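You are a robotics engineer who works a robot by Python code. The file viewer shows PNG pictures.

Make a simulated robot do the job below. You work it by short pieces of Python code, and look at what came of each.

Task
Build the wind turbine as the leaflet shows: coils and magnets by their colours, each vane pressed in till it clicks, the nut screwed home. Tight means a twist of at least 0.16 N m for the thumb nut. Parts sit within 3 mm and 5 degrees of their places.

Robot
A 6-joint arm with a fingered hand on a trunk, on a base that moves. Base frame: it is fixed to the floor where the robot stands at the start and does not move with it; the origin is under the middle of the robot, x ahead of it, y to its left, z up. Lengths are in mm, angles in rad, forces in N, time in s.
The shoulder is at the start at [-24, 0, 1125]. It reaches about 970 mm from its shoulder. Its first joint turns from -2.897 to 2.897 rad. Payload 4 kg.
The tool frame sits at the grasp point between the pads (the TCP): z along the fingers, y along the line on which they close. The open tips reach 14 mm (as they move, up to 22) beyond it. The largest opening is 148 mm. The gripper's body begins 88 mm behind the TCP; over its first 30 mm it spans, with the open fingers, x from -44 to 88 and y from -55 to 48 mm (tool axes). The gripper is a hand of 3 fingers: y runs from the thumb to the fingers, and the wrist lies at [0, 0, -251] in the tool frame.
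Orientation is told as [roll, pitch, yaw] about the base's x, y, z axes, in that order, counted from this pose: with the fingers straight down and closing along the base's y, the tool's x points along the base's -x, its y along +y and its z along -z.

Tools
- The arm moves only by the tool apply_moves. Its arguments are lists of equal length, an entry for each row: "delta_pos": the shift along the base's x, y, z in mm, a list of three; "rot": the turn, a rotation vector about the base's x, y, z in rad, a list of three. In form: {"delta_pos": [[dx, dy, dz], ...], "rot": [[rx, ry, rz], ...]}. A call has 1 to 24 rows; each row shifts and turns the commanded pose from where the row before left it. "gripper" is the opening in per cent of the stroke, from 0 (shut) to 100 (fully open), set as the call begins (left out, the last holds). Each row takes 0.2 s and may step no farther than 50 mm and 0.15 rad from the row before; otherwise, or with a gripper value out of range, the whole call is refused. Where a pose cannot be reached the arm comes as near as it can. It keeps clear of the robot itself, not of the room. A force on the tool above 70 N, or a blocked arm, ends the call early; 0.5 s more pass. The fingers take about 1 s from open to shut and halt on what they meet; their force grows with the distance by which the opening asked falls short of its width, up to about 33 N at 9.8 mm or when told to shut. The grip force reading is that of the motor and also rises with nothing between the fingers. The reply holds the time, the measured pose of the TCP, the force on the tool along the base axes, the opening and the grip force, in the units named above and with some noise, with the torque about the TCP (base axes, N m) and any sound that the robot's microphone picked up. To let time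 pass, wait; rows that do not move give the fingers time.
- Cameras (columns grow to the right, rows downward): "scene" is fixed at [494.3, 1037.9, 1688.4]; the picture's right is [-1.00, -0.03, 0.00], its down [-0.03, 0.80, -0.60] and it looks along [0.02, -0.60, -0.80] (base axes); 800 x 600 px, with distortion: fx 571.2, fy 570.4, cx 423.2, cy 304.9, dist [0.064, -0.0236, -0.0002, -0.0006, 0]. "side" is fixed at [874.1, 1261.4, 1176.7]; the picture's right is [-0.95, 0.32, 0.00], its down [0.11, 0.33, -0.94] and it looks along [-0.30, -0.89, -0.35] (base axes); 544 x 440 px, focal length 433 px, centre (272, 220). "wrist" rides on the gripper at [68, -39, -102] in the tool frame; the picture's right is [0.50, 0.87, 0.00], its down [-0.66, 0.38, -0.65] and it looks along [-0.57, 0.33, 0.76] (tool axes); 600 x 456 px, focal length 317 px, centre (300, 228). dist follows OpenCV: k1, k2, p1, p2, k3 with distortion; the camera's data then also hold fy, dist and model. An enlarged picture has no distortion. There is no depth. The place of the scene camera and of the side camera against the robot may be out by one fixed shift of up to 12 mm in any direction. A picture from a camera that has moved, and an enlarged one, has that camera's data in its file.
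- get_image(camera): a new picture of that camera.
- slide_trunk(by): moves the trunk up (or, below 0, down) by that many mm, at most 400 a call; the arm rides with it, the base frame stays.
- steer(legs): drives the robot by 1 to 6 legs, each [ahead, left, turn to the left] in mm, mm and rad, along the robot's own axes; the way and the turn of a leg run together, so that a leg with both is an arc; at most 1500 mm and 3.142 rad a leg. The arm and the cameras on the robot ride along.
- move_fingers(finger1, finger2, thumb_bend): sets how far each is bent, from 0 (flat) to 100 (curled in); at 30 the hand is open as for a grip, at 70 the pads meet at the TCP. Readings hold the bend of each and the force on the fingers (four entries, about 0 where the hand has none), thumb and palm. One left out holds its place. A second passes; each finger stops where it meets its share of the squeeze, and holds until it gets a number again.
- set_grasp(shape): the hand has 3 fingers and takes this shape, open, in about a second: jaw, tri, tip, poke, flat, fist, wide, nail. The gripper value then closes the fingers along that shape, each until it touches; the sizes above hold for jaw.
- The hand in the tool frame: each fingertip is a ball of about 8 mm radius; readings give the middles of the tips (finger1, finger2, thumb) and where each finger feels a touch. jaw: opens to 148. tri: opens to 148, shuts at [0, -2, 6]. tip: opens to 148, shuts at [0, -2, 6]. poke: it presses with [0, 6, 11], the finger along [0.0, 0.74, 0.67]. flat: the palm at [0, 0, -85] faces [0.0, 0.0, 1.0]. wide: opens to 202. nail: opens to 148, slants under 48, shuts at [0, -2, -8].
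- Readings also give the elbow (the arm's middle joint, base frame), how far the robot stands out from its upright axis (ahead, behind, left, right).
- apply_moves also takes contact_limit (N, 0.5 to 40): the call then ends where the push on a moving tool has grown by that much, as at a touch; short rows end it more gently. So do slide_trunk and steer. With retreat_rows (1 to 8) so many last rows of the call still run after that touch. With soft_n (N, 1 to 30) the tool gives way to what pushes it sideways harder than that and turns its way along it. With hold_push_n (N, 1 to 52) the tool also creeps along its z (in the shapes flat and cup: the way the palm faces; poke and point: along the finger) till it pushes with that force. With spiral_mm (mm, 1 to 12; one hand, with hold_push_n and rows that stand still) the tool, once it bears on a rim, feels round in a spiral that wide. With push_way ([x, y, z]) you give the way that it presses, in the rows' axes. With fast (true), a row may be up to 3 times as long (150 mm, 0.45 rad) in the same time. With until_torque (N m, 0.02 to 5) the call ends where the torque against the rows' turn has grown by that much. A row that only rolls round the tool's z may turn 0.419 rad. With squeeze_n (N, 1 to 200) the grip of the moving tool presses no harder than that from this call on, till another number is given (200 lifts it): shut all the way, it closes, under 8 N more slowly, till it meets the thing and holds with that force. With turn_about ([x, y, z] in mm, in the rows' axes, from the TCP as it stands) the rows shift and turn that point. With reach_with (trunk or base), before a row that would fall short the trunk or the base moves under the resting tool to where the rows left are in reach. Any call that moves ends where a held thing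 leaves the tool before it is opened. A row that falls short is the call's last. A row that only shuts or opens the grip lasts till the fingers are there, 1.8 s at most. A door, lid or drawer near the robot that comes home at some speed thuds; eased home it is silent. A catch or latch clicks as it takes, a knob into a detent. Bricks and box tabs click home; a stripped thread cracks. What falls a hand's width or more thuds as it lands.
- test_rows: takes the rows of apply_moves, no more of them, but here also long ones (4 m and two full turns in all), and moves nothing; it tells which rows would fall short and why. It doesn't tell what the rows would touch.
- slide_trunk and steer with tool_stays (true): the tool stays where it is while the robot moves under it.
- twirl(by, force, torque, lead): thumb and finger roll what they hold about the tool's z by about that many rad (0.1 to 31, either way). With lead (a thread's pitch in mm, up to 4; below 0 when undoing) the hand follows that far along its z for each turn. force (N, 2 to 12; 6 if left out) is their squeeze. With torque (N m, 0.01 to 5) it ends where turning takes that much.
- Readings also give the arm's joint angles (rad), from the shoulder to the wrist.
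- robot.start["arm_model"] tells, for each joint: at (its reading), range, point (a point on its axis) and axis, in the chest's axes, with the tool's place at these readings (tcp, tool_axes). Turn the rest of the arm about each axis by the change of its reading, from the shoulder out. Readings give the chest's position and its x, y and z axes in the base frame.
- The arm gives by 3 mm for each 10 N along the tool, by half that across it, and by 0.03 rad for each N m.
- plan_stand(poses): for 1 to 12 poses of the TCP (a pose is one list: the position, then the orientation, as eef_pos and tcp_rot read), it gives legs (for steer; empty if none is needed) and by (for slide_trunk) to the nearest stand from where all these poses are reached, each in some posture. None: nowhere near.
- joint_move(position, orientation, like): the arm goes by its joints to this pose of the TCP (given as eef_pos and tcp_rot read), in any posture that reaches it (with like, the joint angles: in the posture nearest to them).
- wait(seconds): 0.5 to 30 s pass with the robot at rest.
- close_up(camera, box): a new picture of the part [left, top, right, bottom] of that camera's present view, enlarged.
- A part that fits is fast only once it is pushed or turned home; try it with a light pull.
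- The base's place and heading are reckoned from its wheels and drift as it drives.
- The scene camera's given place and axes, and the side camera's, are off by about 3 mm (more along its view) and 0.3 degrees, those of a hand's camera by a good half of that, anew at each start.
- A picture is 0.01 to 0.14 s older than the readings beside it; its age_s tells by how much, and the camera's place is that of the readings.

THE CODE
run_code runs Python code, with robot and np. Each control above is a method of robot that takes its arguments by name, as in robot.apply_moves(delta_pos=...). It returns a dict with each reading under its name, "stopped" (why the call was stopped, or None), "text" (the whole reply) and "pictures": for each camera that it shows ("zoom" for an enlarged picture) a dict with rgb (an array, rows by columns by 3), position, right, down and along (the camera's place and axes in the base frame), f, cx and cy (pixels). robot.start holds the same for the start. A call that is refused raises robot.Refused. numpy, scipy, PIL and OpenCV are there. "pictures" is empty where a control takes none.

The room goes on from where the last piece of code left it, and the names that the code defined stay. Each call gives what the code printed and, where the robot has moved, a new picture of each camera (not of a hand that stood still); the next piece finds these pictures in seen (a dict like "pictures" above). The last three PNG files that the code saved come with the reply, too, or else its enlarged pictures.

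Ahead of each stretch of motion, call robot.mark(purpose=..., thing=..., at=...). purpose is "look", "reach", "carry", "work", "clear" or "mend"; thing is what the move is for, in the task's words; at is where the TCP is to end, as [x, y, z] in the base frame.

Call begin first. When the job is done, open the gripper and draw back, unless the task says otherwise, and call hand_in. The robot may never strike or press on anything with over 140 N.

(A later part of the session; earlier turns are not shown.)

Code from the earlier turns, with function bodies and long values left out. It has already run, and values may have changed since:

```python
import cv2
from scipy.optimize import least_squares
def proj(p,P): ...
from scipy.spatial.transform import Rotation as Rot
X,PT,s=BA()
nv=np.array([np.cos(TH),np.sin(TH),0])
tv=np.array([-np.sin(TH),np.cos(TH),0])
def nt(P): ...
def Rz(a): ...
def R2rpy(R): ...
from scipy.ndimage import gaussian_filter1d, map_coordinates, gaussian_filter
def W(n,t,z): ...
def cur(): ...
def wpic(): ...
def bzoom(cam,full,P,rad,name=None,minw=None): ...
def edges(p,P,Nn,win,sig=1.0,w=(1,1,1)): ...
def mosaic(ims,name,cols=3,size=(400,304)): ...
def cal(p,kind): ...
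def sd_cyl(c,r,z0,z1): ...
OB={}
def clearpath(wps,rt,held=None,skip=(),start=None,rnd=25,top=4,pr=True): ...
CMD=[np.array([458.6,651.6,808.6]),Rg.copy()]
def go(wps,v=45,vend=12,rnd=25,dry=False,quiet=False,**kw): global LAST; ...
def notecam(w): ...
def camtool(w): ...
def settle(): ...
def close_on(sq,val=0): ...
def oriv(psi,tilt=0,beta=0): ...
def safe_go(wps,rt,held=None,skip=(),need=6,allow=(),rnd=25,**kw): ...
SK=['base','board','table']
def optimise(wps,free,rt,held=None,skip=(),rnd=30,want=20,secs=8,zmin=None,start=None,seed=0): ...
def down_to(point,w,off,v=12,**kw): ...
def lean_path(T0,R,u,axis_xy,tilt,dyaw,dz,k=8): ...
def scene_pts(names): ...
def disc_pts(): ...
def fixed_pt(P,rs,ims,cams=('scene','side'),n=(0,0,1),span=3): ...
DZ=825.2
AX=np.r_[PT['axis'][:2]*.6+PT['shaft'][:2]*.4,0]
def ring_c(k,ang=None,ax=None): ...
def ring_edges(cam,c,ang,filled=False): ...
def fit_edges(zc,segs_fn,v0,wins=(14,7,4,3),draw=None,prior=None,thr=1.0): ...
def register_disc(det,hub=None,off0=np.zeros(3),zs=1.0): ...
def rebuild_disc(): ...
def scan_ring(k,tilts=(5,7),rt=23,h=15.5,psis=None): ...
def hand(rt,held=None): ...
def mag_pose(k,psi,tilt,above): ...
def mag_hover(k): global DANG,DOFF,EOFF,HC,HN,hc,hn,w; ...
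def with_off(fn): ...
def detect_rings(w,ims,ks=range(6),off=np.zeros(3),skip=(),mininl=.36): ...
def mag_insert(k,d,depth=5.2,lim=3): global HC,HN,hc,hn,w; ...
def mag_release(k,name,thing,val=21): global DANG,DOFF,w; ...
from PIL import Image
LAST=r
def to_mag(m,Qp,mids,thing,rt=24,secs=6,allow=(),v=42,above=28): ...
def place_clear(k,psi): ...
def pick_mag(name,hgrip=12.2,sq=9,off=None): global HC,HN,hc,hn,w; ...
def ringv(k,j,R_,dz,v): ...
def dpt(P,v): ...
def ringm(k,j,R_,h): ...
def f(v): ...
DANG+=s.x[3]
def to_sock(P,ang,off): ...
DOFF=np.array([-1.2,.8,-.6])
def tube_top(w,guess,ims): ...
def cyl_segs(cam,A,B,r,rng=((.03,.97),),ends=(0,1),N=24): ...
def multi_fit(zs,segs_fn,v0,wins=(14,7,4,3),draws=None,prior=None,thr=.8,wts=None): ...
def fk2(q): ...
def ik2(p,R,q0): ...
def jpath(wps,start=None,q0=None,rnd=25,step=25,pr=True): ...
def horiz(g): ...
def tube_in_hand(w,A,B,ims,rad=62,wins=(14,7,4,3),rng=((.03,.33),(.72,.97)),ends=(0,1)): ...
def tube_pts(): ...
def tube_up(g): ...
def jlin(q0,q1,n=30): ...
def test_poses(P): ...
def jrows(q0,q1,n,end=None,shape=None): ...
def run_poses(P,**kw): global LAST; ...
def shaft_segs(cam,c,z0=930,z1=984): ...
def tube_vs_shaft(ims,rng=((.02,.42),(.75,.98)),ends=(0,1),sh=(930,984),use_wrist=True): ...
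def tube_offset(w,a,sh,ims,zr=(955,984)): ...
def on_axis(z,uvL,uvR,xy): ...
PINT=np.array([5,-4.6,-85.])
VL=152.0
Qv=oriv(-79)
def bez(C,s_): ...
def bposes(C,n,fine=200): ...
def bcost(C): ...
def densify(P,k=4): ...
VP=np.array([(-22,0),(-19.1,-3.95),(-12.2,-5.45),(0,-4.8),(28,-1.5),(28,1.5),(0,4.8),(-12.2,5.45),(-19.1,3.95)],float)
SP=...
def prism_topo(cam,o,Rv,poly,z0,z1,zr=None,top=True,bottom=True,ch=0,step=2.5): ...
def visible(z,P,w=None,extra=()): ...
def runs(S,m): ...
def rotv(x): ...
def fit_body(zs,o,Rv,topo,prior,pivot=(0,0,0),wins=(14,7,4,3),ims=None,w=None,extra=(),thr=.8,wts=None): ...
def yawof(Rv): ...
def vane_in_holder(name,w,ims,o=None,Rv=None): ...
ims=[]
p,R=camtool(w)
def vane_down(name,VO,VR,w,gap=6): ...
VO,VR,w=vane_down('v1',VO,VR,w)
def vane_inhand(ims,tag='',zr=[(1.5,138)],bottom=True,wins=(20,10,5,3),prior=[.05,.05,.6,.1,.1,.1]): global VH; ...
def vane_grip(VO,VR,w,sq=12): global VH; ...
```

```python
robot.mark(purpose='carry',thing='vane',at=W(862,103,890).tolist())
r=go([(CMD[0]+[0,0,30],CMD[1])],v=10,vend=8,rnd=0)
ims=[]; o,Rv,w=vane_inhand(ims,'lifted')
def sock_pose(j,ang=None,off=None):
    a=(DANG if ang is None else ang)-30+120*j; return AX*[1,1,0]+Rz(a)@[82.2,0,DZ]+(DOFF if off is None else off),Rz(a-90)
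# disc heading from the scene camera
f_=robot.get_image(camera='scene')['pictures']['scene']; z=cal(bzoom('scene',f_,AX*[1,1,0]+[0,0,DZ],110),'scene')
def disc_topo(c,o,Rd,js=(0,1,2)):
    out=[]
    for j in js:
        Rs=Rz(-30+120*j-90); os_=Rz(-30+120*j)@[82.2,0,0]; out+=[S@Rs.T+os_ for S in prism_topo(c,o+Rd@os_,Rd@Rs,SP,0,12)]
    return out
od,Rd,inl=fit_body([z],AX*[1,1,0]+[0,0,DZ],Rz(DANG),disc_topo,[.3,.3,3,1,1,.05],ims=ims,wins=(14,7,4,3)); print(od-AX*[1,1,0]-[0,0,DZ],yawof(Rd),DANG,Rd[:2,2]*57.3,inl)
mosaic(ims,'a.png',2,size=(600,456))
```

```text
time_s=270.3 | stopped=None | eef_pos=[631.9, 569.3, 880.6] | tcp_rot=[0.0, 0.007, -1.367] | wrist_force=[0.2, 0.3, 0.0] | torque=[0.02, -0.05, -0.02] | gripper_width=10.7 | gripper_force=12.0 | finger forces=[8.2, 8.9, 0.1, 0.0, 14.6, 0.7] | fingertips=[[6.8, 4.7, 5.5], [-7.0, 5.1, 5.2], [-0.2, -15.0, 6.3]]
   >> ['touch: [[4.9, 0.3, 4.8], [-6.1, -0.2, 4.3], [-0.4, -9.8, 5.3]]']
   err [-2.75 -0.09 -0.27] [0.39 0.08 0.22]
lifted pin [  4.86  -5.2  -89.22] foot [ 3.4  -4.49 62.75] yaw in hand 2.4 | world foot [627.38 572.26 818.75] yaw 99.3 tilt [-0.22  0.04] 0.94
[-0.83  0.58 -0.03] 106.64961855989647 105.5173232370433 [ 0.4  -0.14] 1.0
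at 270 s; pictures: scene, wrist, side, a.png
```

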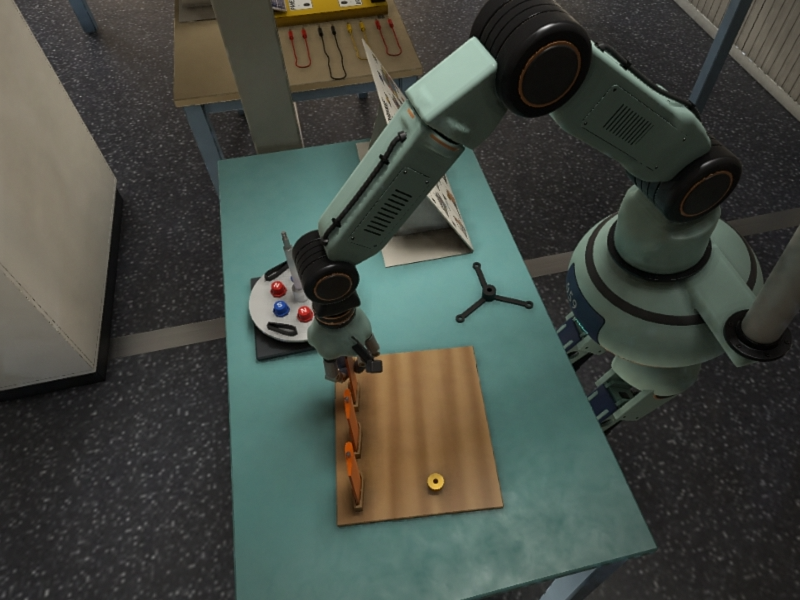

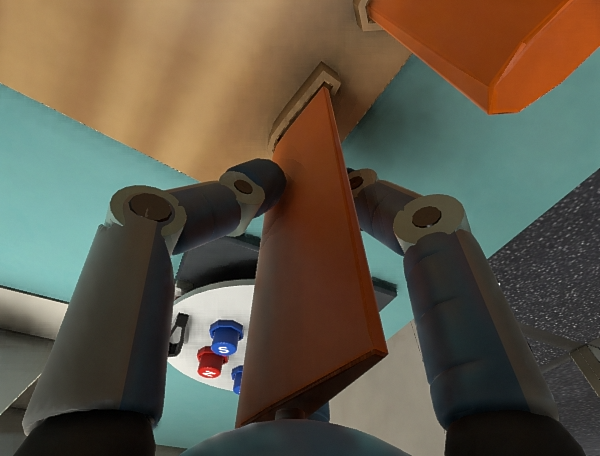

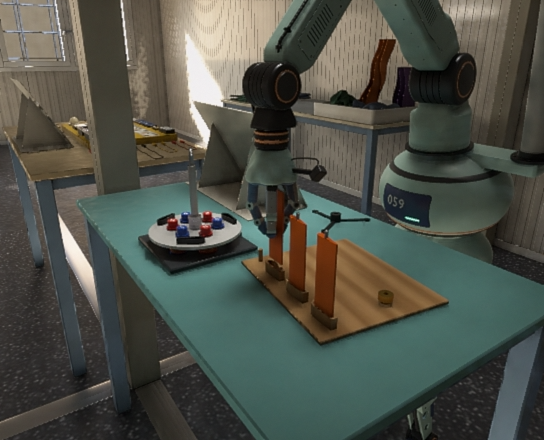

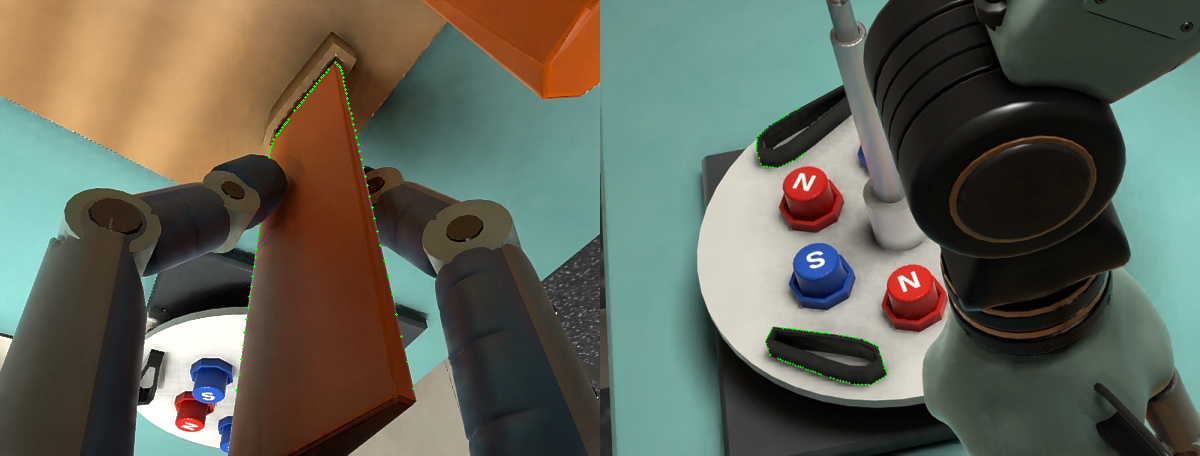

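```python
DANG=106.65; rebuild_disc(); OB['tube']=sd_cyl(AX,8,855,965)
def vane_pts(): return [[*(VH[0]+VH[1]@[s_,0,h_]),r_] for s_,r_ in ((-16.5,5.5),(-6,5.3),(5,4.5),(15,3.5),(25,3)) for h_ in np.linspace(r_,135,8)]
def vane_pose(o,Rv): Q=Rv@VH[1].T; return o-Q@VH[0],Q
j=2; so,sR=sock_pose(j); hov,Q=vane_pose(so+[0,0,22],sR); print(nt(hov),np.degrees(R2rpy(Q)))
p,R=camtool(wpic())
wps=[(p+[0,0,22]-tv*8-nv*4,R),(W(730,255,925),oriv(-55)),(W(735,125,930),oriv(-5)),(W(810,78,930),oriv(35)),(hov+[0,0,10],Q),(hov,Q)]
hp=vane_pts(); SKV=SK+['v1']
wps=optimise(wps,[1,2,3],[8,8,15],held=hp,skip=SKV+['v1h','sock2'],secs=20,zmin=905,want=24)
clearpath(wps,[8,8,15],held=hp,skip=SKV,start=(p,R),rnd=28,top=8); print(go(wps,dry=True))
```

```text
[866.16 107.1  909.29] [-0.27  0.56 49.06]
opt 251 721 -> 651 [[757, 374, 903, -78], [743, 331, 915, -40], [740, 134, 938, 3], [793, 89, 925, 26], [866, 107, 919, 49], [866, 107, 909, 49]]
clear [('sock2', (8.4, 'held', [866, 107, 909])), ('v1h', (12.2, 'held', [761, 382, 881])), ('shaft', (18.2, 'palm', [844, 102, 921])), ('v2', (18.9, 'f1', [761, 382, 881])), ('mS2', (21.3, 'held', [831, 98, 922])), ('disc', (21.4, 'held', [866, 107, 909])), ('tube', (24.0, 'f2', [740, 167, 934])), ('mN2', (24.3, 'held', [866, 107, 909]))] reach 525 679
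20 rows: every row is in reach
True
at 270 s; pictures: scene, wrist, side
```

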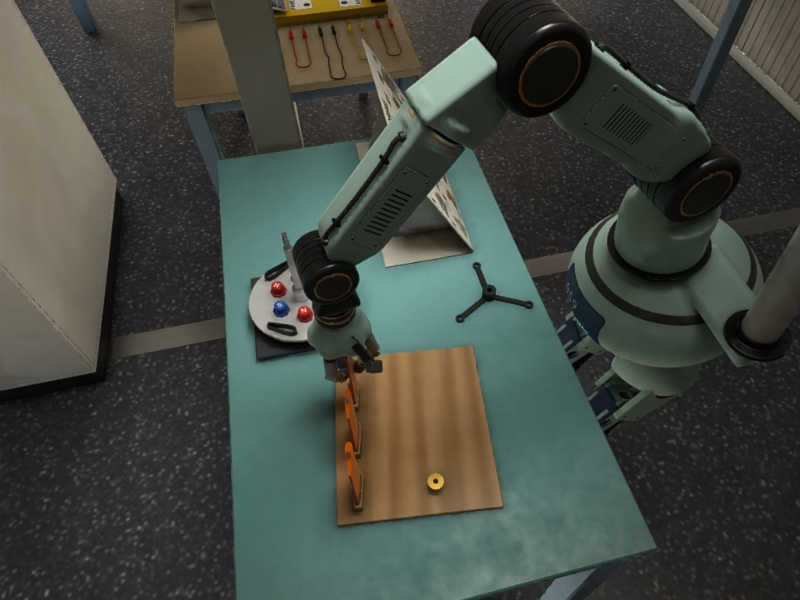

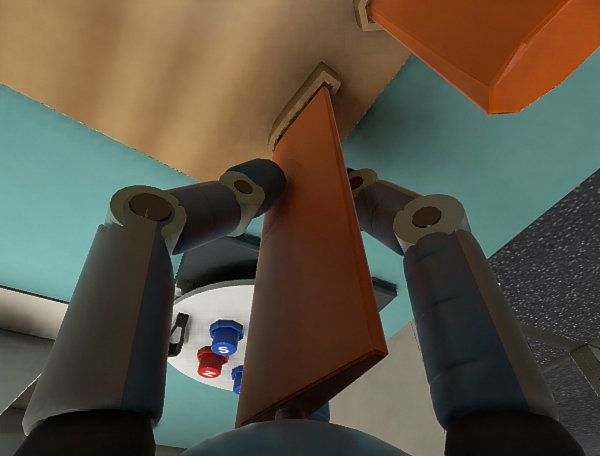

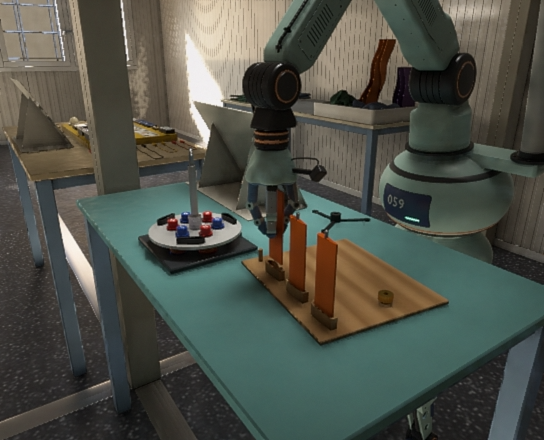

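```python
r=safe_go(wps,[8,8,15],held=hp,skip=SKV,need=6,v=36,vend=4,rnd=28); assert not r['stopped']
def vane_occ(o,Rv): return [[*(o+Rv@[s_,0,h_]),r_] for s_,r_ in ((-17,5.3),(-11,5.8),(-5,5.5),(1,5),(7,4.4),(13,3.8),(18,3.2),(22,2.8),(26,2.4)) for h_ in np.arange(r_-1,140,4)]
def socket_fit(j,w,o,Rv,ims,so=None,sR=None,wins=(24,12,6,3),prior=[.05,.05,2,2,2,.3]):
    if so is None: so,sR=sock_pose(j)
    z=cal(bzoom('wrist',w,so+sR@[2,0,8],34),'wrist')
    so2,sR2,inl=fit_body([z],so,sR,lambda c,o_,R_:prism_topo(c,o_,R_,SP,0,12,step=1.5),prior,ims=ims,w=w,extra=vane_occ(o,Rv),wins=wins)
    print('socket',so2-sock_pose(j)[0],'yaw',yawof(sR2).round(1),'tilt',sR2[:2,2]*57.3,inl); return so2,sR2
def foot_fit(w,o,Rv,ims):
    z=cal(bzoom('wrist',w,o+Rv@[2,0,8],34),'wrist')
    o2,Rv2,inl=fit_body([z],o,Rv,lambda c,o_,R_:prism_topo(c,o_,R_,VP,0,140,zr=[(1.5,40)],top=False,ch=.8,step=1.5),[.05,.05,3,3,3,.2],ims=ims,w=w,wins=(8,5,3))
    print('foot',o2-o,'yaw',yawof(Rv2).round(1),inl); return o2,Rv2
ims=[]; o,Rv,w=vane_inhand(ims,'hover'); o,Rv=foot_fit(w,o,Rv,ims); so,sR=socket_fit(j,w,o,Rv,ims); print('socket - foot (socket axes)',(so-o)@sR,'dyaw',yawof(sR)-yawof(Rv)); mosaic(ims,'a.png',3)
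Image.fromarray(ims[-1]).resize((1200,912),Image.BICUBIC).save('b.png')
```

```text
clear [('sock2', (8.4, 'held', [866, 107, 909])), ('v1h', (12.2, 'held', [761, 382, 881])), ('shaft', (18.2, 'palm', [844, 102, 921])), ('v2', (18.9, 'f1', [761, 382, 881])), ('mS2', (21.3, 'held', [831, 98, 922])), ('disc', (21.4, 'held', [866, 107, 909]))] reach 525 679
time_s=275.4 | stopped=None | eef_pos=[809.6, 330.9, 909.5] | tcp_rot=[-0.007, 0.016, 0.858] | wrist_force=[0.5, 0.1, -0.8] | torque=[0.01, 0.05, -0.01] | gripper_width=11.2 | gripper_force=11.9 | finger forces=[8.0, 9.6, 0.1, 0.0, 16.5, 0.1] | fingertips=[[7.4, 3.5, 3.8], [-7.6, 4.8, 3.9], [0.2, -16.0, 6.2]]
   >> ['touch: [[6.1, -0.4, 4.5], [-6.7, 0.2, 6.1], [-0.4, -11.0, 6.8]]']
   err [ 0.67 -1.71  0.81] [-0.36  0.14  0.1 ]
hover pin [  7.62 -11.47 -89.05] foot [ 3.14 -2.8  62.63] yaw in hand 1.1 | world foot [808.91 324.77 845.54] yaw -132.0 tilt [ 1.73 -2.36] 0.95
foot [-0.42 -0.7  -0.1 ] yaw -132.3 0.86
socket [-2.82  0.31  4.63] yaw -136.8 tilt [ -0.15 -21.83] 0.84
socket - foot (socket axes) [  5.09   0.15 -15.99] dyaw -4.506358971923589
at 275 s; pictures: scene, wrist, side, a.png, b.png
```

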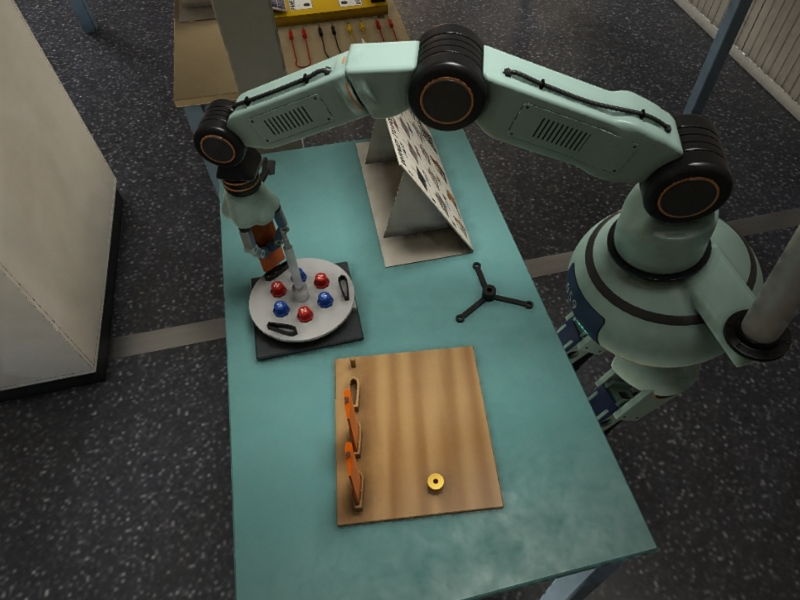

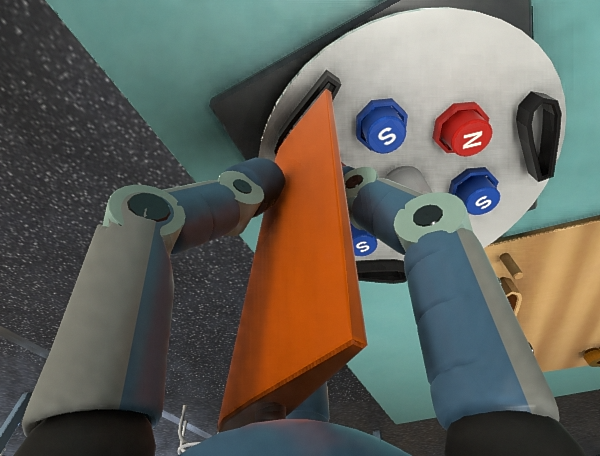

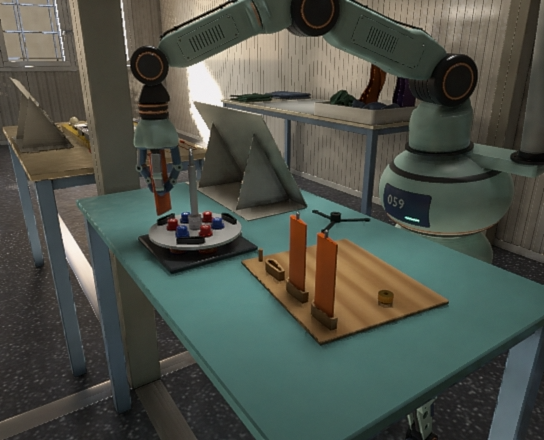

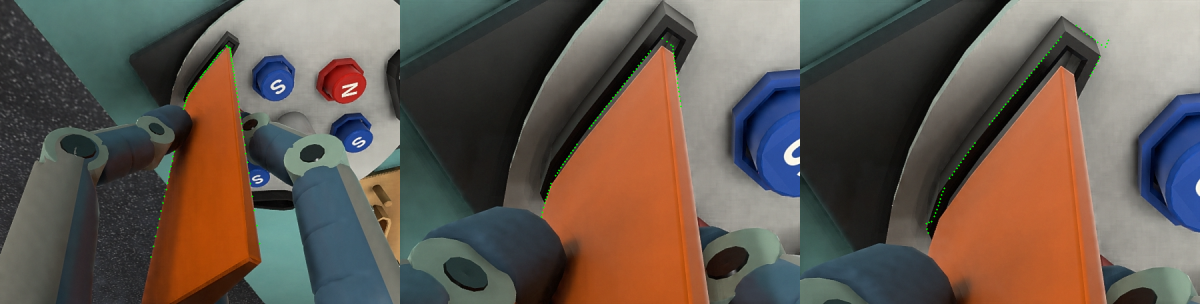

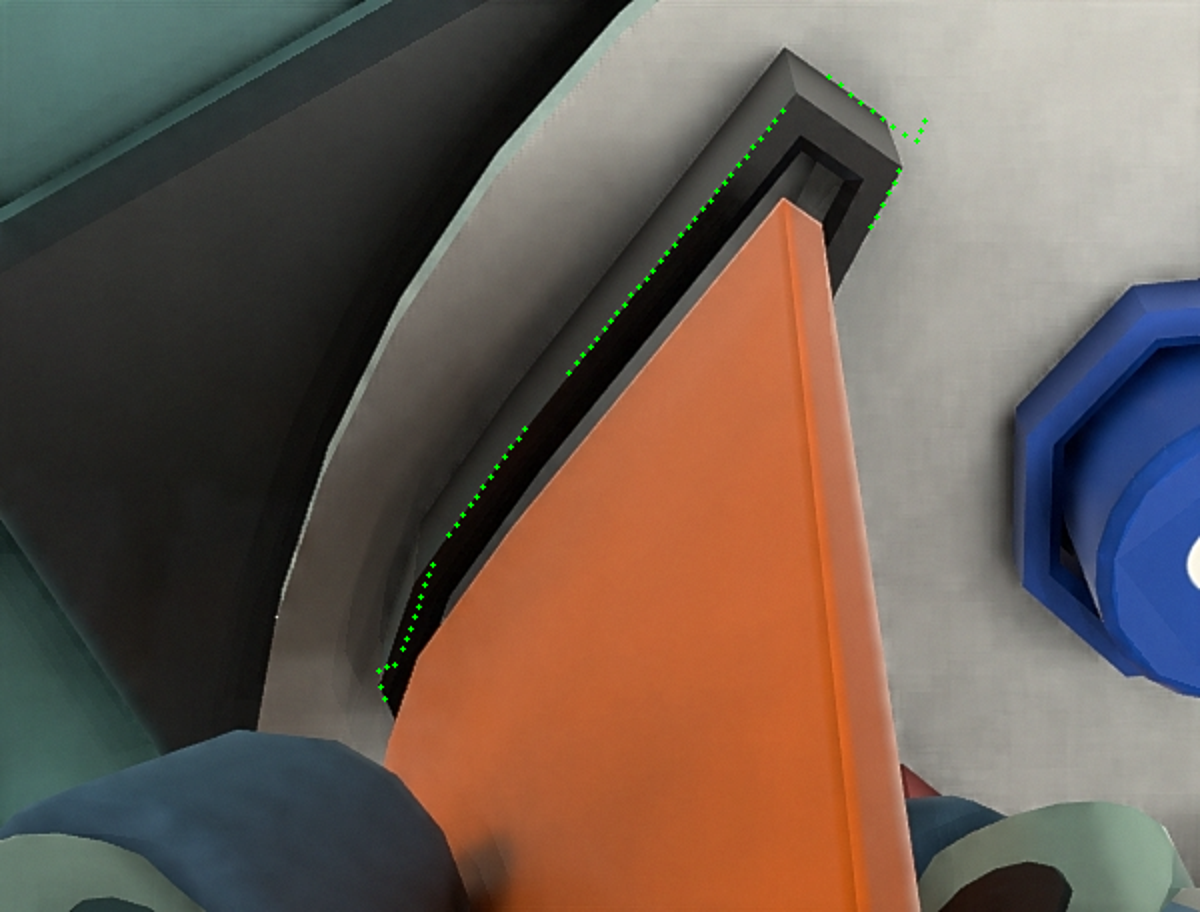

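```python
def multi_fit(zs,segs_fn,v0,wins=(14,7,4,3),draws=None,prior=None,thr=.8,wts=None):
    v0=np.array(v0,float); v=v0.copy(); wts=wts or [1]*len(zs); pr=(1e-2 if prior is None else np.array(prior))
    for win in wins:
        E=[]
        for i,z in enumerate(zs):
            zz=dict(z,rgb=z.get('feat',z['rgb'])); es=[edges(zz,S_,None,win) for S_ in segs_fn(v,i)]; E.append([np.concatenate(k_) for k_ in zip(*es)])
        c_=max(win/5,.6)
        def raw(x): return np.concatenate([((proj(z,np.vstack(segs_fn(x,i)))-E[i][0])*E[i][1]).sum(1)*(E[i][2]>thr)*wts[i] for i,z in enumerate(zs)])
        def f(x): r_=raw(x); return np.r_[np.sign(r_)*c_*np.sqrt(np.log1p((r_/c_)**2)),(x-v0)*pr]
        v=least_squares(f,v).x
    res=raw(v); inl=float(np.mean((np.abs(res)<1.3)&(res!=0)))
    if draws is not None:
        for i,z in enumerate(zs):
            d=np.clip(z['rgb']*1.4,0,255).astype(np.uint8)
            for S_ in segs_fn(v,i):
                for u_,v_ in proj(z,S_): cv2.circle(d,(int(u_),int(v_)),1,(0,255,0),-1)
            draws.append(d)
    return v,round(inl,2)
def orange(z):
    a=gaussian_filter(z['rgb'].astype(float),(.7,.7,0)); f=np.clip(((a[...,0]-a[...,1])/(a[...,0]+a[...,1]+8)-.06)/.24,0,1)*140; return dict(z,feat=np.stack([f]*3,-1))
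def logim(z): return dict(z,feat=60*np.log(z['rgb'].astype(float)+12))
SPI=np.array([(-23.8,0),(-20,-5.2),(-12.2,-6.75),(.3,-5.9),(29.15,-2.5),(29.15,2.5),(.3,5.9),(-12.2,6.75),(-20,5.2)],float)
def poly_rows(poly,zz,step=1.5,sel=None):
    E=np.roll(poly,-1,0)-poly; out=[]
    for i in range(len(poly)):
        if sel is not None and not sel[i]: continue
        k=max(int(np.linalg.norm(E[i])/step),3); out.append(np.c_[poly[i]+E[i]*np.linspace(.12,.88,k)[:,None],np.full(k,zz)])
    return out
def sock_rows(c,inner=True):
    E=np.roll(SP,-1,0)-SP; front=((c[:2]-SP)*np.stack([E[:,1],-E[:,0]],1)).sum(1)>0
    return poly_rows(SP,12)+poly_rows(SP,0,sel=front)+(poly_rows(SPI,12) if inner else [])
OCT=np.array([(15.55*np.cos(a),15.55*np.sin(a)) for a in np.arange(8)*np.pi/4])
def ring_rows(c):
    E=np.roll(OCT,-1,0)-OCT; front=((c[:2]-OCT)*np.stack([E[:,1],-E[:,0]],1)).sum(1)>0; return poly_rows(OCT,6,sel=front)+poly_rows(OCT,0,sel=front)
DISC=[AX*[1,1,0]+[0,0,DZ]+DOFF,Rz(DANG)]; VIN={}
def disc_fit(w,ims,extra=(),wins=(20,10,5,3),prior=[.3,.3,1,1.5,1.5,.3],cam='wrist',only=None):
    od,Rd=DISC; items=[('s%d'%j_,Rz(-30+120*j_)@[82.2,0,0],Rz(-120+120*j_),34,(lambda c,j_=j_:sock_rows(c,j_ not in VIN))) for j_ in range(3)]+[('r%d'%k_,Rz(60*k_)@[48,0,0],Rz(60*k_),24,ring_rows) for k_ in range(6)]
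    occ=list(extra)+[[*AX[:2],h_,14.5 if h_<852 else 8.5] for h_ in np.arange(838,1000,5)]+[x for j_ in VIN for x in vane_occ(od+Rd@items[j_][1],Rd@items[j_][2])]
    zs=[];segs=[]; full=w if cam=='wrist' else robot.get_image(camera=cam)['pictures'][cam]; H_,W_=full['rgb'].shape[:2]
    for nme,oi,Ri,rad,fn in items:
        if only and nme not in only: continue
        P0=od+Rd@oi; uv=proj(full,P0)[0]
        if not(5<uv[0]<W_-5 and 5<uv[1]<H_-5) or (P0-full['position'])@full['along']<30: continue
        rows_=[S@Ri.T+oi for S in fn(Ri.T@(Rd.T@(full['position']-od)-oi))]
        mag=[[*(od+Rd@(Rz(60*k_)@[48,0,0]+[0,0,12])),12.5] for k_ in range(6) if nme!='r%d'%k_]
        if sum(visible(full,S@Rd.T+od,w,occ+mag).sum() for S in rows_)<20: continue
        z=logim(cal(bzoom(cam,full,P0+[0,0,6],rad),cam)); sg=[r_ for S in rows_ for r_ in runs(S,visible(z,S@Rd.T+od,w,occ+mag))]
        if sg: zs.append(z); segs.append(sg)
    def pose(x): return od+x[:3],rotv(x[3:])@Rd
    def fn(x,i): o2,R2=pose(x); return [S@R2.T+o2 for S in segs[i]]
    v,inl=multi_fit(zs,fn,np.zeros(6),wins=wins,draws=ims,prior=prior,thr=.5); o2,R2=pose(v)
    print('disc',o2-AX*[1,1,0]-[0,0,DZ],'yaw',yawof(R2).round(2),'tilt',R2[:2,2]*57.3,inl,len(zs)); return o2,R2
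def sock_of(j,D): return D[0]+D[1]@(Rz(-30+120*j)@[82.2,0,0]),D[1]@Rz(-120+120*j)
def vane_inhand(ims,tag='',zr=[(1.5,138)],bottom=True,wins=(20,10,5,3),prior=[.05,.05,1.5,.1,.1,.1],fixed=()):
    global VH
    w=settle(); p,R=camtool(w); o=p+R@VH[0]; Rv=R@VH[1]
    zs=[orange(cal(bzoom('wrist',w,o+Rv@[0,0,h_],rad),'wrist')) for h_,rad in ((18,34),(112,40))]
    o,Rv,inl=fit_body(zs,o,Rv,lambda c,o,Rv:prism_topo(c,o,Rv,VP,0,140,zr=zr,bottom=bottom,ch=.8,step=1.5),prior,pivot=(0,0,100),ims=ims,w=w,wins=wins,thr=3)
    VH=((o-p)@R,R.T@Rv); print(tag,'pin',VH[0]+VH[1]@[0,0,VL],'foot',VH[0],'yaw in hand',np.degrees(np.arctan2(VH[1][1,0],VH[1][0,0])).round(1),'| world foot',o,'yaw',yawof(Rv).round(1),'tilt',Rv[:2,2]*57.3,inl); return o,Rv,w
ims=[]; o,Rv,w=vane_inhand(ims,'hover',wins=(30,14,6,3)); D=disc_fit(w,ims,vane_occ(o,Rv)); so,sR=sock_of(j,D); print('socket - foot (socket axes)',(so-o)@sR,'dyaw',yawof(sR)-yawof(Rv)); mosaic(ims,'a.png',3)
```

```text
hover pin [  4.55  -9.96 -89.2 ] foot [ 2.51 -2.54 62.62] yaw in hand 2.7 | world foot [809.13 325.41 845.55] yaw -133.5 tilt [ 1.97 -1.36] 0.79
disc [-2.32  0.7  -1.98] yaw 106.69 tilt [ 0.16 -0.02] 0.72 6
socket - foot (socket axes) [  0.88  -2.27 -22.52] dyaw 0.22373897800915188
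at 275 s; pictures: a.png
```

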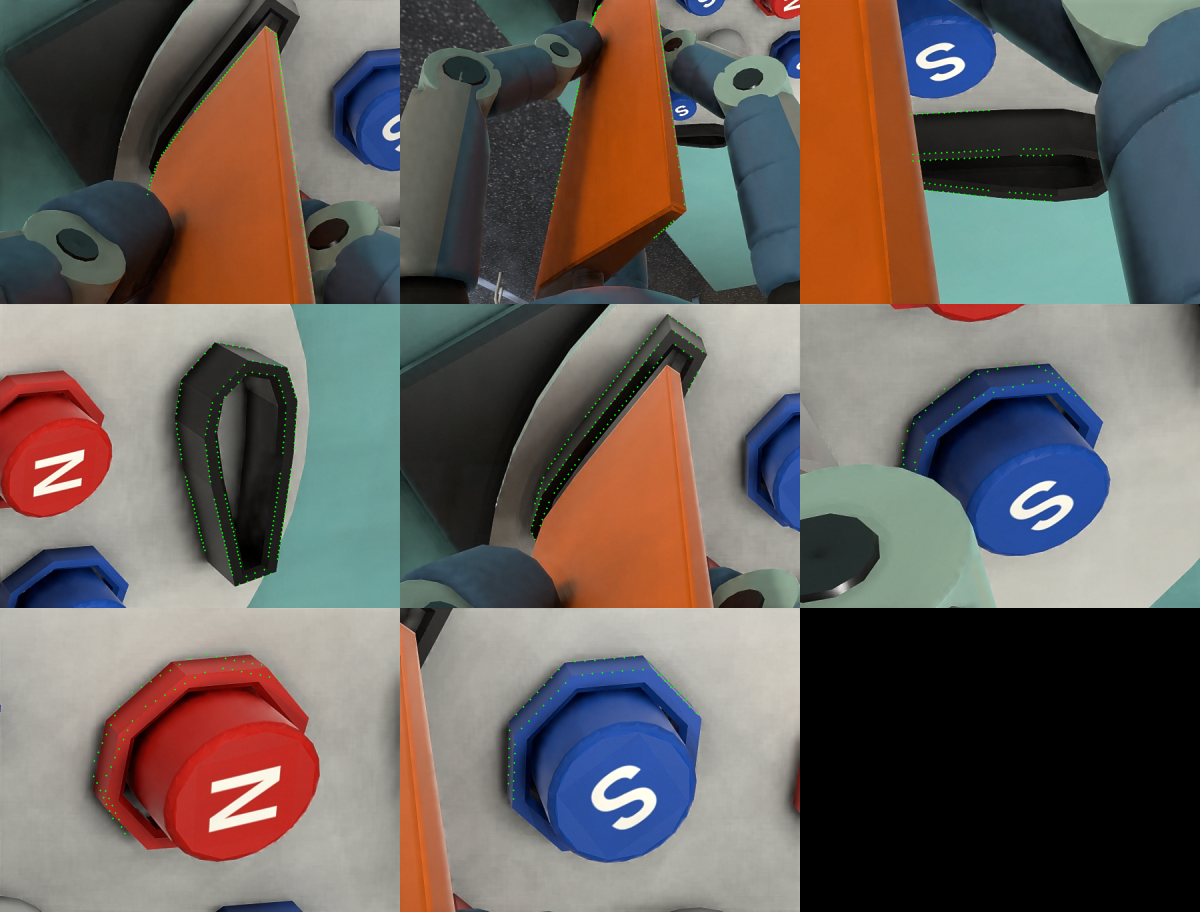

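```python
def vane_target(o,Rv,so,sR,h):
    """commanded pose that puts the foot h above the socket floor"""
    p,R=camtool(w); dR=sR@Rv.T; p2=so+sR@[0,0,h]+dR@(p-o); return CMD[0]+(p2-p),dR@CMD[1]
def vane_measure(j,tag):
    global o,Rv,w,D,so,sR,DANG
    ims=[]; o,Rv,w=vane_inhand(ims,tag,wins=(24,12,6,3)); D=disc_fit(w,ims,vane_occ(o,Rv)); DISC[:]=D; DANG=yawof(D[1]); so,sR=sock_of(j,D); e=(o-so)@sR
    print('foot in socket axes',e,'dyaw',round((yawof(Rv)-yawof(sR)+180)%360-180,2),'rel tilt',(Rv[:,2]@sR)[:2]*57.3); mosaic(ims[:6],'a.png',3); return e
DISC[:]=D
q,Q=vane_target(o,Rv,so,sR,14.2)
r=go([(q,Q)],v=5,vend=3,rnd=0)
e=vane_measure(j,'near')
```

```text
time_s=276.3 | stopped=None | eef_pos=[804.5, 333.1, 900.6] | tcp_rot=[-0.045, 0.014, 0.865] | wrist_force=[-0.1, 1.0, -0.2] | torque=[-0.01, -0.04, -0.01] | gripper_width=11.2 | gripper_force=11.9 | finger forces=[8.0, 9.6, 0.0, 0.1, 16.4, 0.0] | fingertips=[[7.4, 3.5, 3.8], [-7.6, 4.8, 3.9], [0.2, -16.0, 6.2]]
   >> ['touch: [[6.5, -0.7, 4.6], [-7.0, -0.2, 5.6], [-0.1, -11.3, 6.6]]']
   err [-0.18 -1.91  0.38] [-0.34  0.22  0.29]
near pin [  4.68  -9.94 -89.3 ] foot [ 2.96 -2.87 62.55] yaw in hand 2.4 | world foot [806.77 326.7  839.02] yaw -132.9 tilt [ 0.01 -0.02] 0.88
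disc [-1.    1.2  -0.66] yaw 106.6 tilt [ 0.15 -0.1 ] 0.74 6
foot in socket axes [ 0.92 -0.93 14.74] dyaw 0.47 rel tilt [ 0.04 -0.16]
at 276 s; pictures: scene, wrist, side, a.png
```

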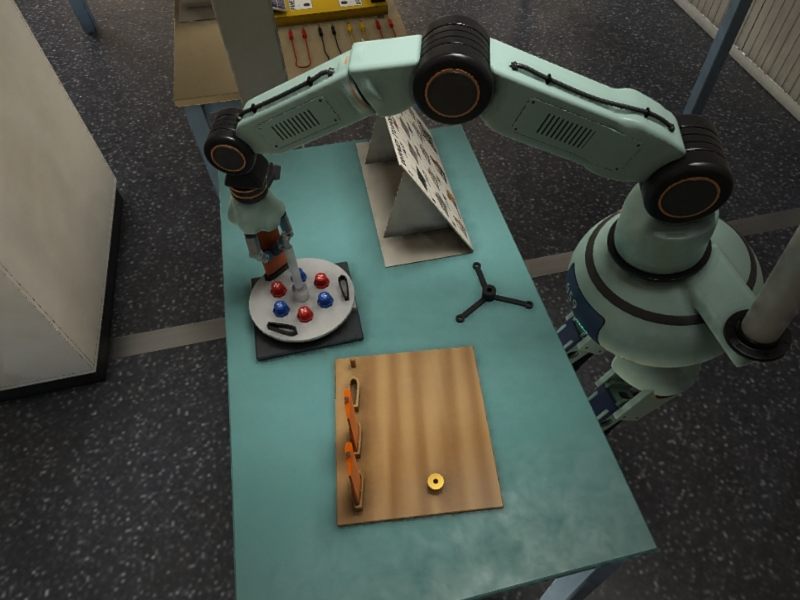

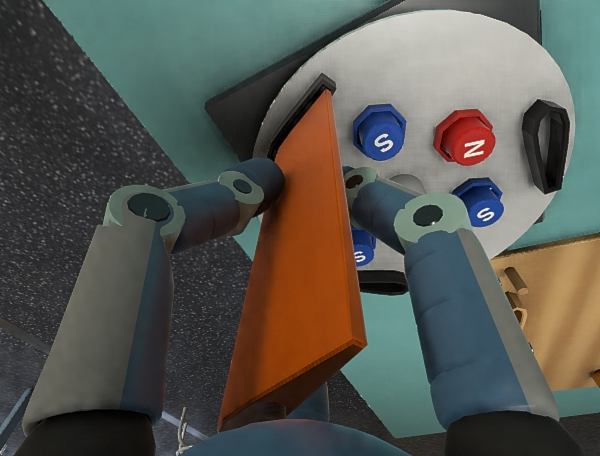

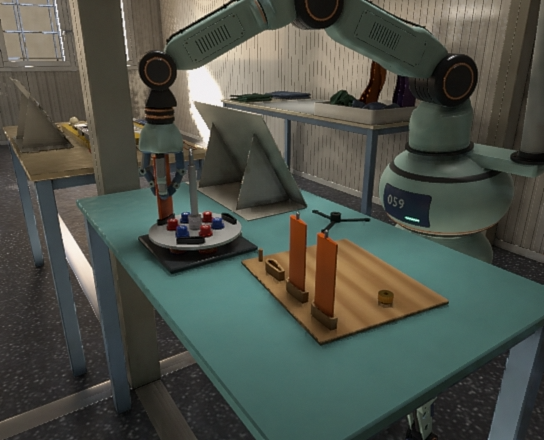

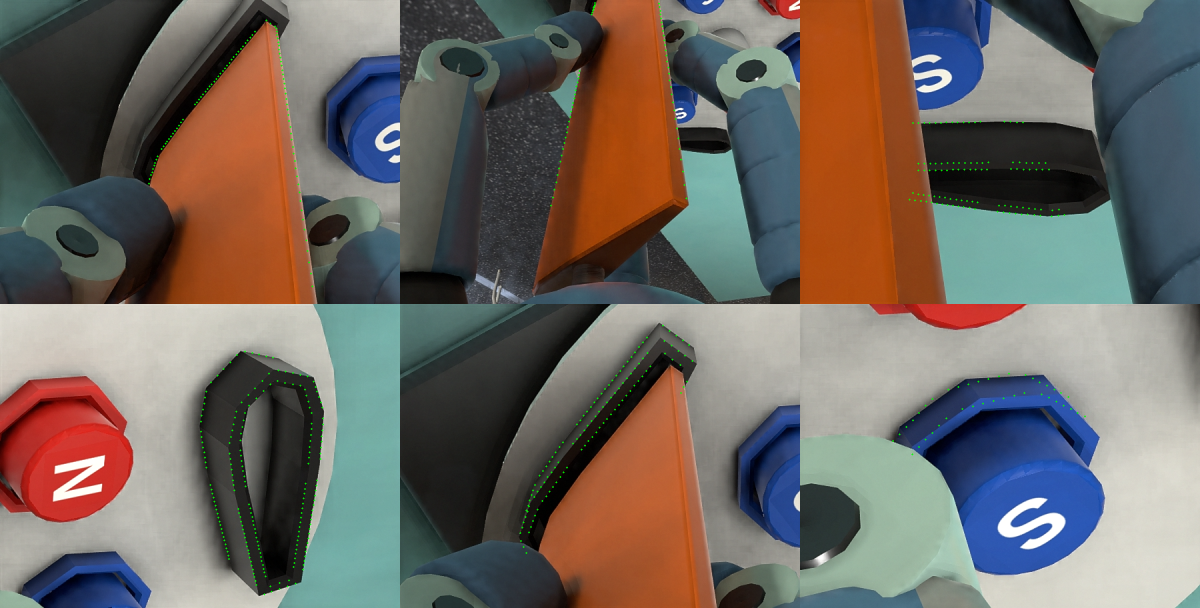

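```python
q1_,Q=vane_target(o,Rv,so,sR,13.0); q2_,_=vane_target(o,Rv,so,sR,0)
r=go([(q1_,Q),(q2_,Q)],v=3,vend=3,rnd=0,contact_limit=4)
def vane_state(j,tag):
    global o,Rv,w,D,so,sR,DANG
    ims=[]; o,Rv,w=vane_inhand(ims,tag,zr=[(18,138)],bottom=False,wins=(16,8,4,3),prior=[.05,.05,3,.1,.1,1.5]); VIN[j]=1; D=disc_fit(w,ims,vane_occ(o,Rv)); DISC[:]=D; DANG=yawof(D[1]); so,sR=sock_of(j,D); e=(o-so)@sR
    print('foot in socket axes',e,'dyaw',round((yawof(Rv)-yawof(sR)+180)%360-180,2),'rel tilt',(Rv[:,2]@sR)[:2]*57.3)
    f_=robot.get_image(camera='side')['pictures']['side']; ims=ims[:5]+[np.clip(bzoom('side',f_,so+[0,0,15],40)['rgb']*1.5,0,255)]; mosaic(ims,'a.png',3); return e
e=vane_state(j,'in')
```

```text
time_s=277.9 | stopped=None | eef_pos=[806.2, 333.5, 887.2] | tcp_rot=[-0.045, 0.012, 0.855] | wrist_force=[-0.2, 1.9, 2.7] | torque=[-0.03, 0.04, 0.04] | gripper_width=11.9 | gripper_force=11.9 | finger forces=[8.3, 10.2, 0.1, 0.0, 16.9, 0.2] | fingertips=[[7.4, 3.5, 3.8], [-7.6, 4.8, 3.9], [0.2, -16.0, 6.2]]
   >> ['touch: [[6.8, -1.1, 4.8], [-7.2, -0.6, 5.5], [-0.3, -11.7, 5.7]]']
   err [ 0.01 -1.53  1.7 ] [-0.32 -0.01  0.19]
in pin [  5.21 -11.16 -89.22] foot [ 0.83 -0.64 62.38] yaw in hand 2.5 | world foot [807.78 329.72 825.1 ] yaw -133.3 tilt [ 0.45 -1.7 ] 1.0
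disc [-2.08  0.93  0.07] yaw 106.81 tilt [ 0.74 -0.51] 0.76 6
foot in socket axes [-2.61 -1.63  1.09] dyaw -0.13 rel tilt [1.06 0.6 ]
at 278 s; pictures: scene, wrist, side, a.png
```

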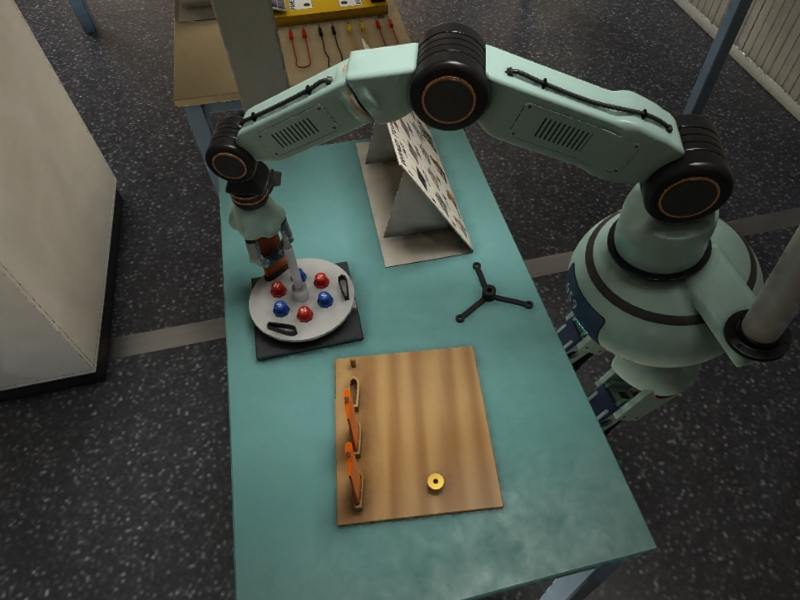

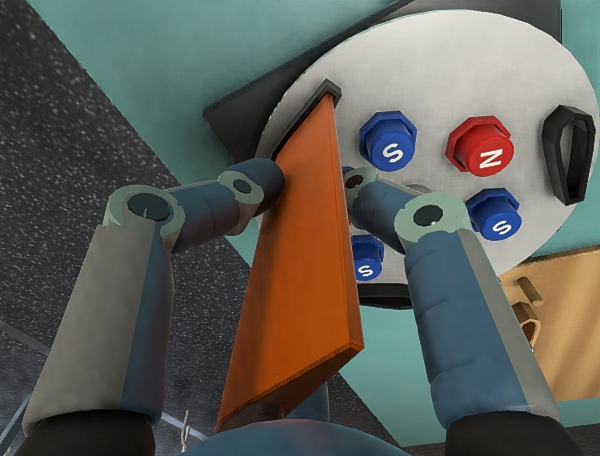

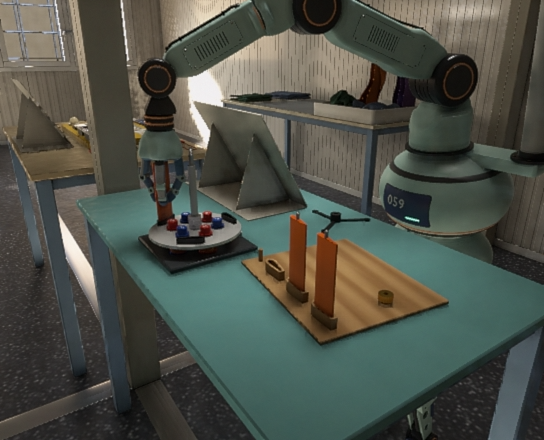

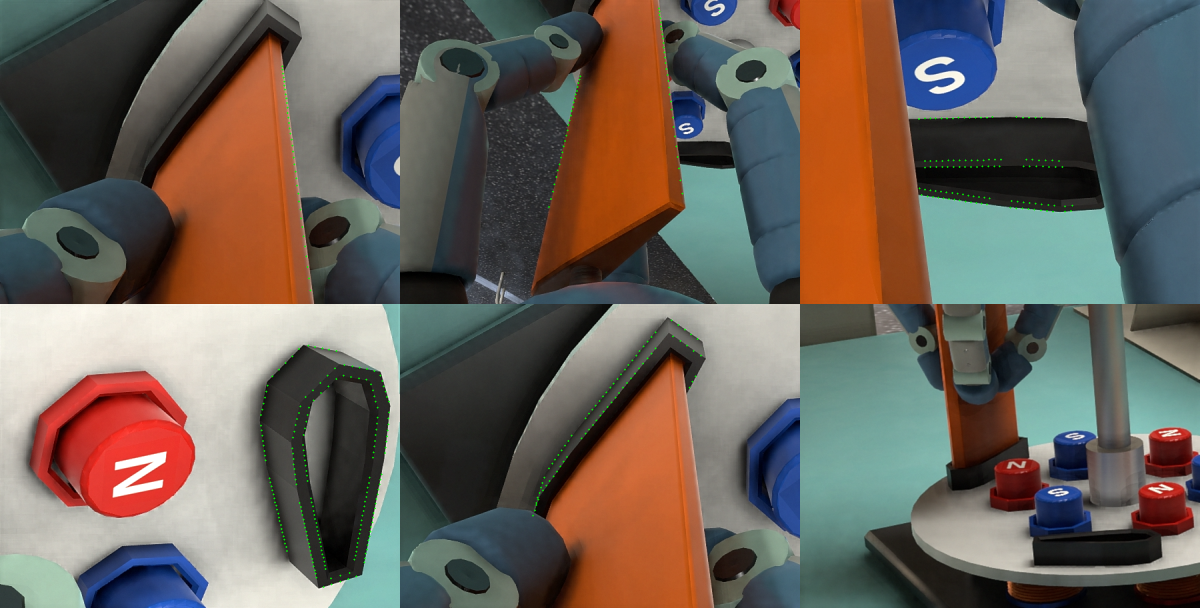

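```python
robot.mark(purpose='work',thing='vane',at=(CMD[0]-[0,0,3]).tolist())
r=robot.apply_moves(delta_pos=[[0,0,-1.5]]*5,rot=[[0,0,0]]*5,contact_limit=16); LAST=r; print(r['text'])
CMD[:]=cur() if r['stopped'] else [CMD[0]-[0,0,7.5],CMD[1]]
```

```text
time_s: 279.2
eef_pos: [806.6, 334.1, 884.0]
tcp_rot: [-0.049, 0.011, 0.856]
wrist_force: [0.5, -0.8, 11.0]
torque: [-0.03, 0.04, -0.01]
gripper_width: 12.3
gripper_force: 11.9
shape: jaw
bend: [71.0, 71.0, 66.0]
finger forces: [9.0, 10.8, 0.0, 0.0, 18.7, 1.1]
fingertips: [[7.4, 3.5, 3.8], [-7.6, 4.8, 3.9], [0.2, -16.0, 6.2]]
touch: [[5.2, -0.6, 7.1], [-6.5, -1.2, 8.2], [-0.8, -10.3, 6.4]]
joint angles: [0.302, 0.955, 0.0, 0.997, 0.002, 1.033, -2.447]
elbow: [481.0, 355.0, 1269.2]
joints allow a turn about the tool's z of: [5.411, -0.524]
trunk travel left (down, up): [-275.0, 42.0]
robot x, y, heading: [153.2, 364.0, 0.281]
stands out: [666.0, 278.0, 335.0, 302.0]
chest position: [101.7, 348.0, 1129.8]
chest axes: [[0.9527, 0.2743, -0.1313], [-0.2767, 0.961, -0.0002], [0.1261, 0.0365, 0.9913]]
heard: snap
at 279 s; pictures: scene, wrist, side
```

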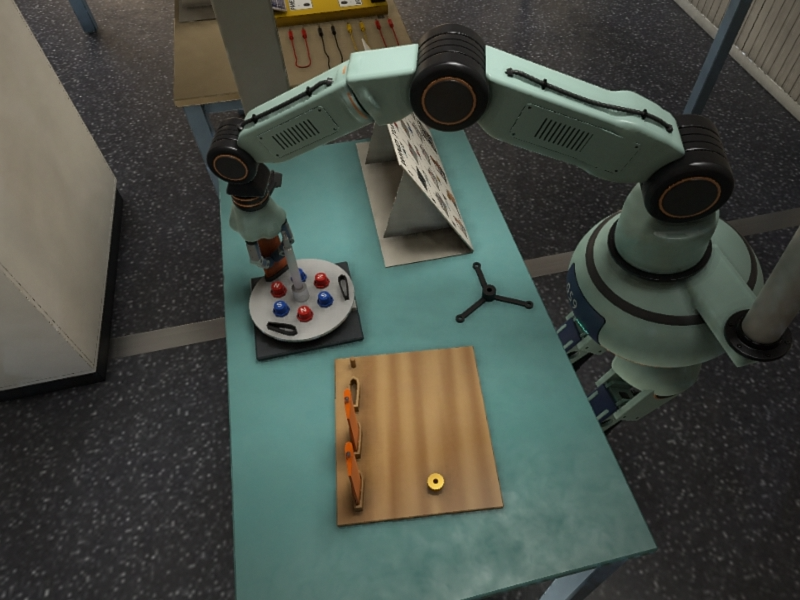

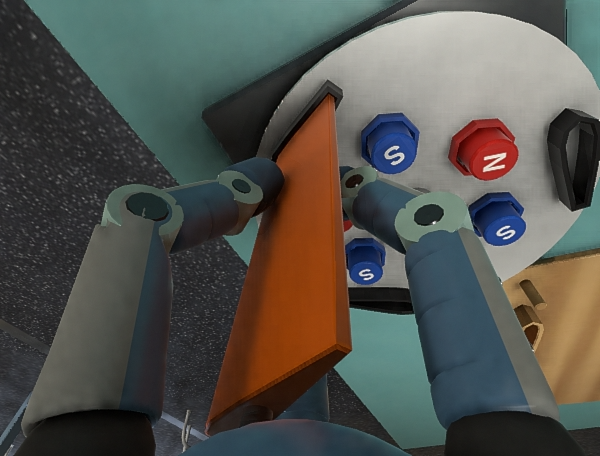

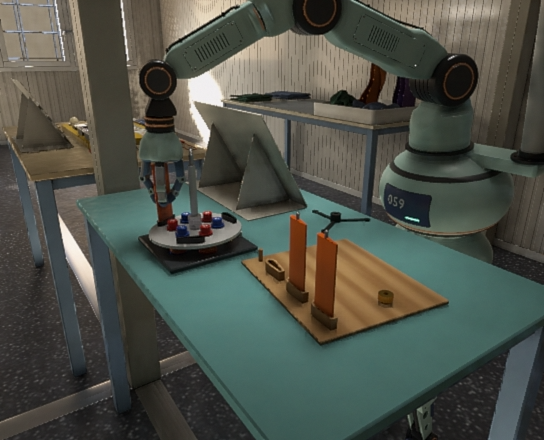

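```python
z0=cur()[0][2]
r=go([(CMD[0]+[0,0,6.5],CMD[1])],v=4,vend=3,rnd=0)
r=go([(CMD[0]+[0,0,6.5],CMD[1])],v=2,vend=2,rnd=0,contact_limit=3)
e=vane_state(j,'pulled')
```

```text
time_s=280.0 | stopped=None | eef_pos=[806.3, 334.0, 885.4] | tcp_rot=[-0.045, 0.012, 0.855] | wrist_force=[-1.4, -0.1, -0.1] | torque=[-0.02, -0.02, 0.03] | gripper_width=12.5 | gripper_force=11.7 | finger forces=[8.2, 9.9, 0.0, 0.0, 16.2, 0.3] | fingertips=[[7.4, 3.5, 3.8], [-7.6, 4.8, 3.9], [0.2, -16.0, 6.2]]
   >> ['touch: [[6.3, -1.8, 6.6], [-7.3, -0.5, 6.6], [0.2, -11.2, 6.0]]']
   err [ 0.11 -1.03  0.9 ] [-0.32 -0.01  0.19]
time_s=281.3 | stopped=stopped in row 4: the force on the tool changed by as much as was asked; the commanded pose now lies on the row's line, as far along as the tool got | eef_pos=[804.5, 333.8, 887.0] | tcp_rot=[-0.045, 0.012, 0.856] | wrist_force=[0.5, 0.4, -1.9] | torque=[0.0, -0.01, 0.0] | gripper_width=12.4 | gripper_force=11.6 | finger forces=[7.7, 9.2, 0.0, 0.0, 15.5, 0.1] | fingertips=[[7.4, 3.5, 3.8], [-7.6, 4.8, 3.9], [0.2, -16.0, 6.2]]
   >> ['touch: [[6.1, -0.5, 3.6], [-6.8, 0.5, 5.4], [0.5, -10.8, 5.8]]', "stopped in row 4: the force on the tool changed by as much as was asked; the commanded pose now lies on the row's line, as far along as the tool got"]
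   err [0. 0. 0.] [0. 0. 0.]
pulled pin [  4.05  -8.99 -89.56] foot [ 0.38 -1.41 62.27] yaw in hand 3.2 | world foot [808.06 330.41 825.1 ] yaw -134.1 tilt [-0.2  -0.82] 0.99
disc [-1.55  1.39 -0.7 ] yaw 106.71 tilt [-0.12 -0.04] 0.73 6
foot in socket axes [-2.77 -1.97  0.52] dyaw -0.78 rel tilt [0.62 0.47]
at 281 s; pictures: scene, wrist, side, a.png
```

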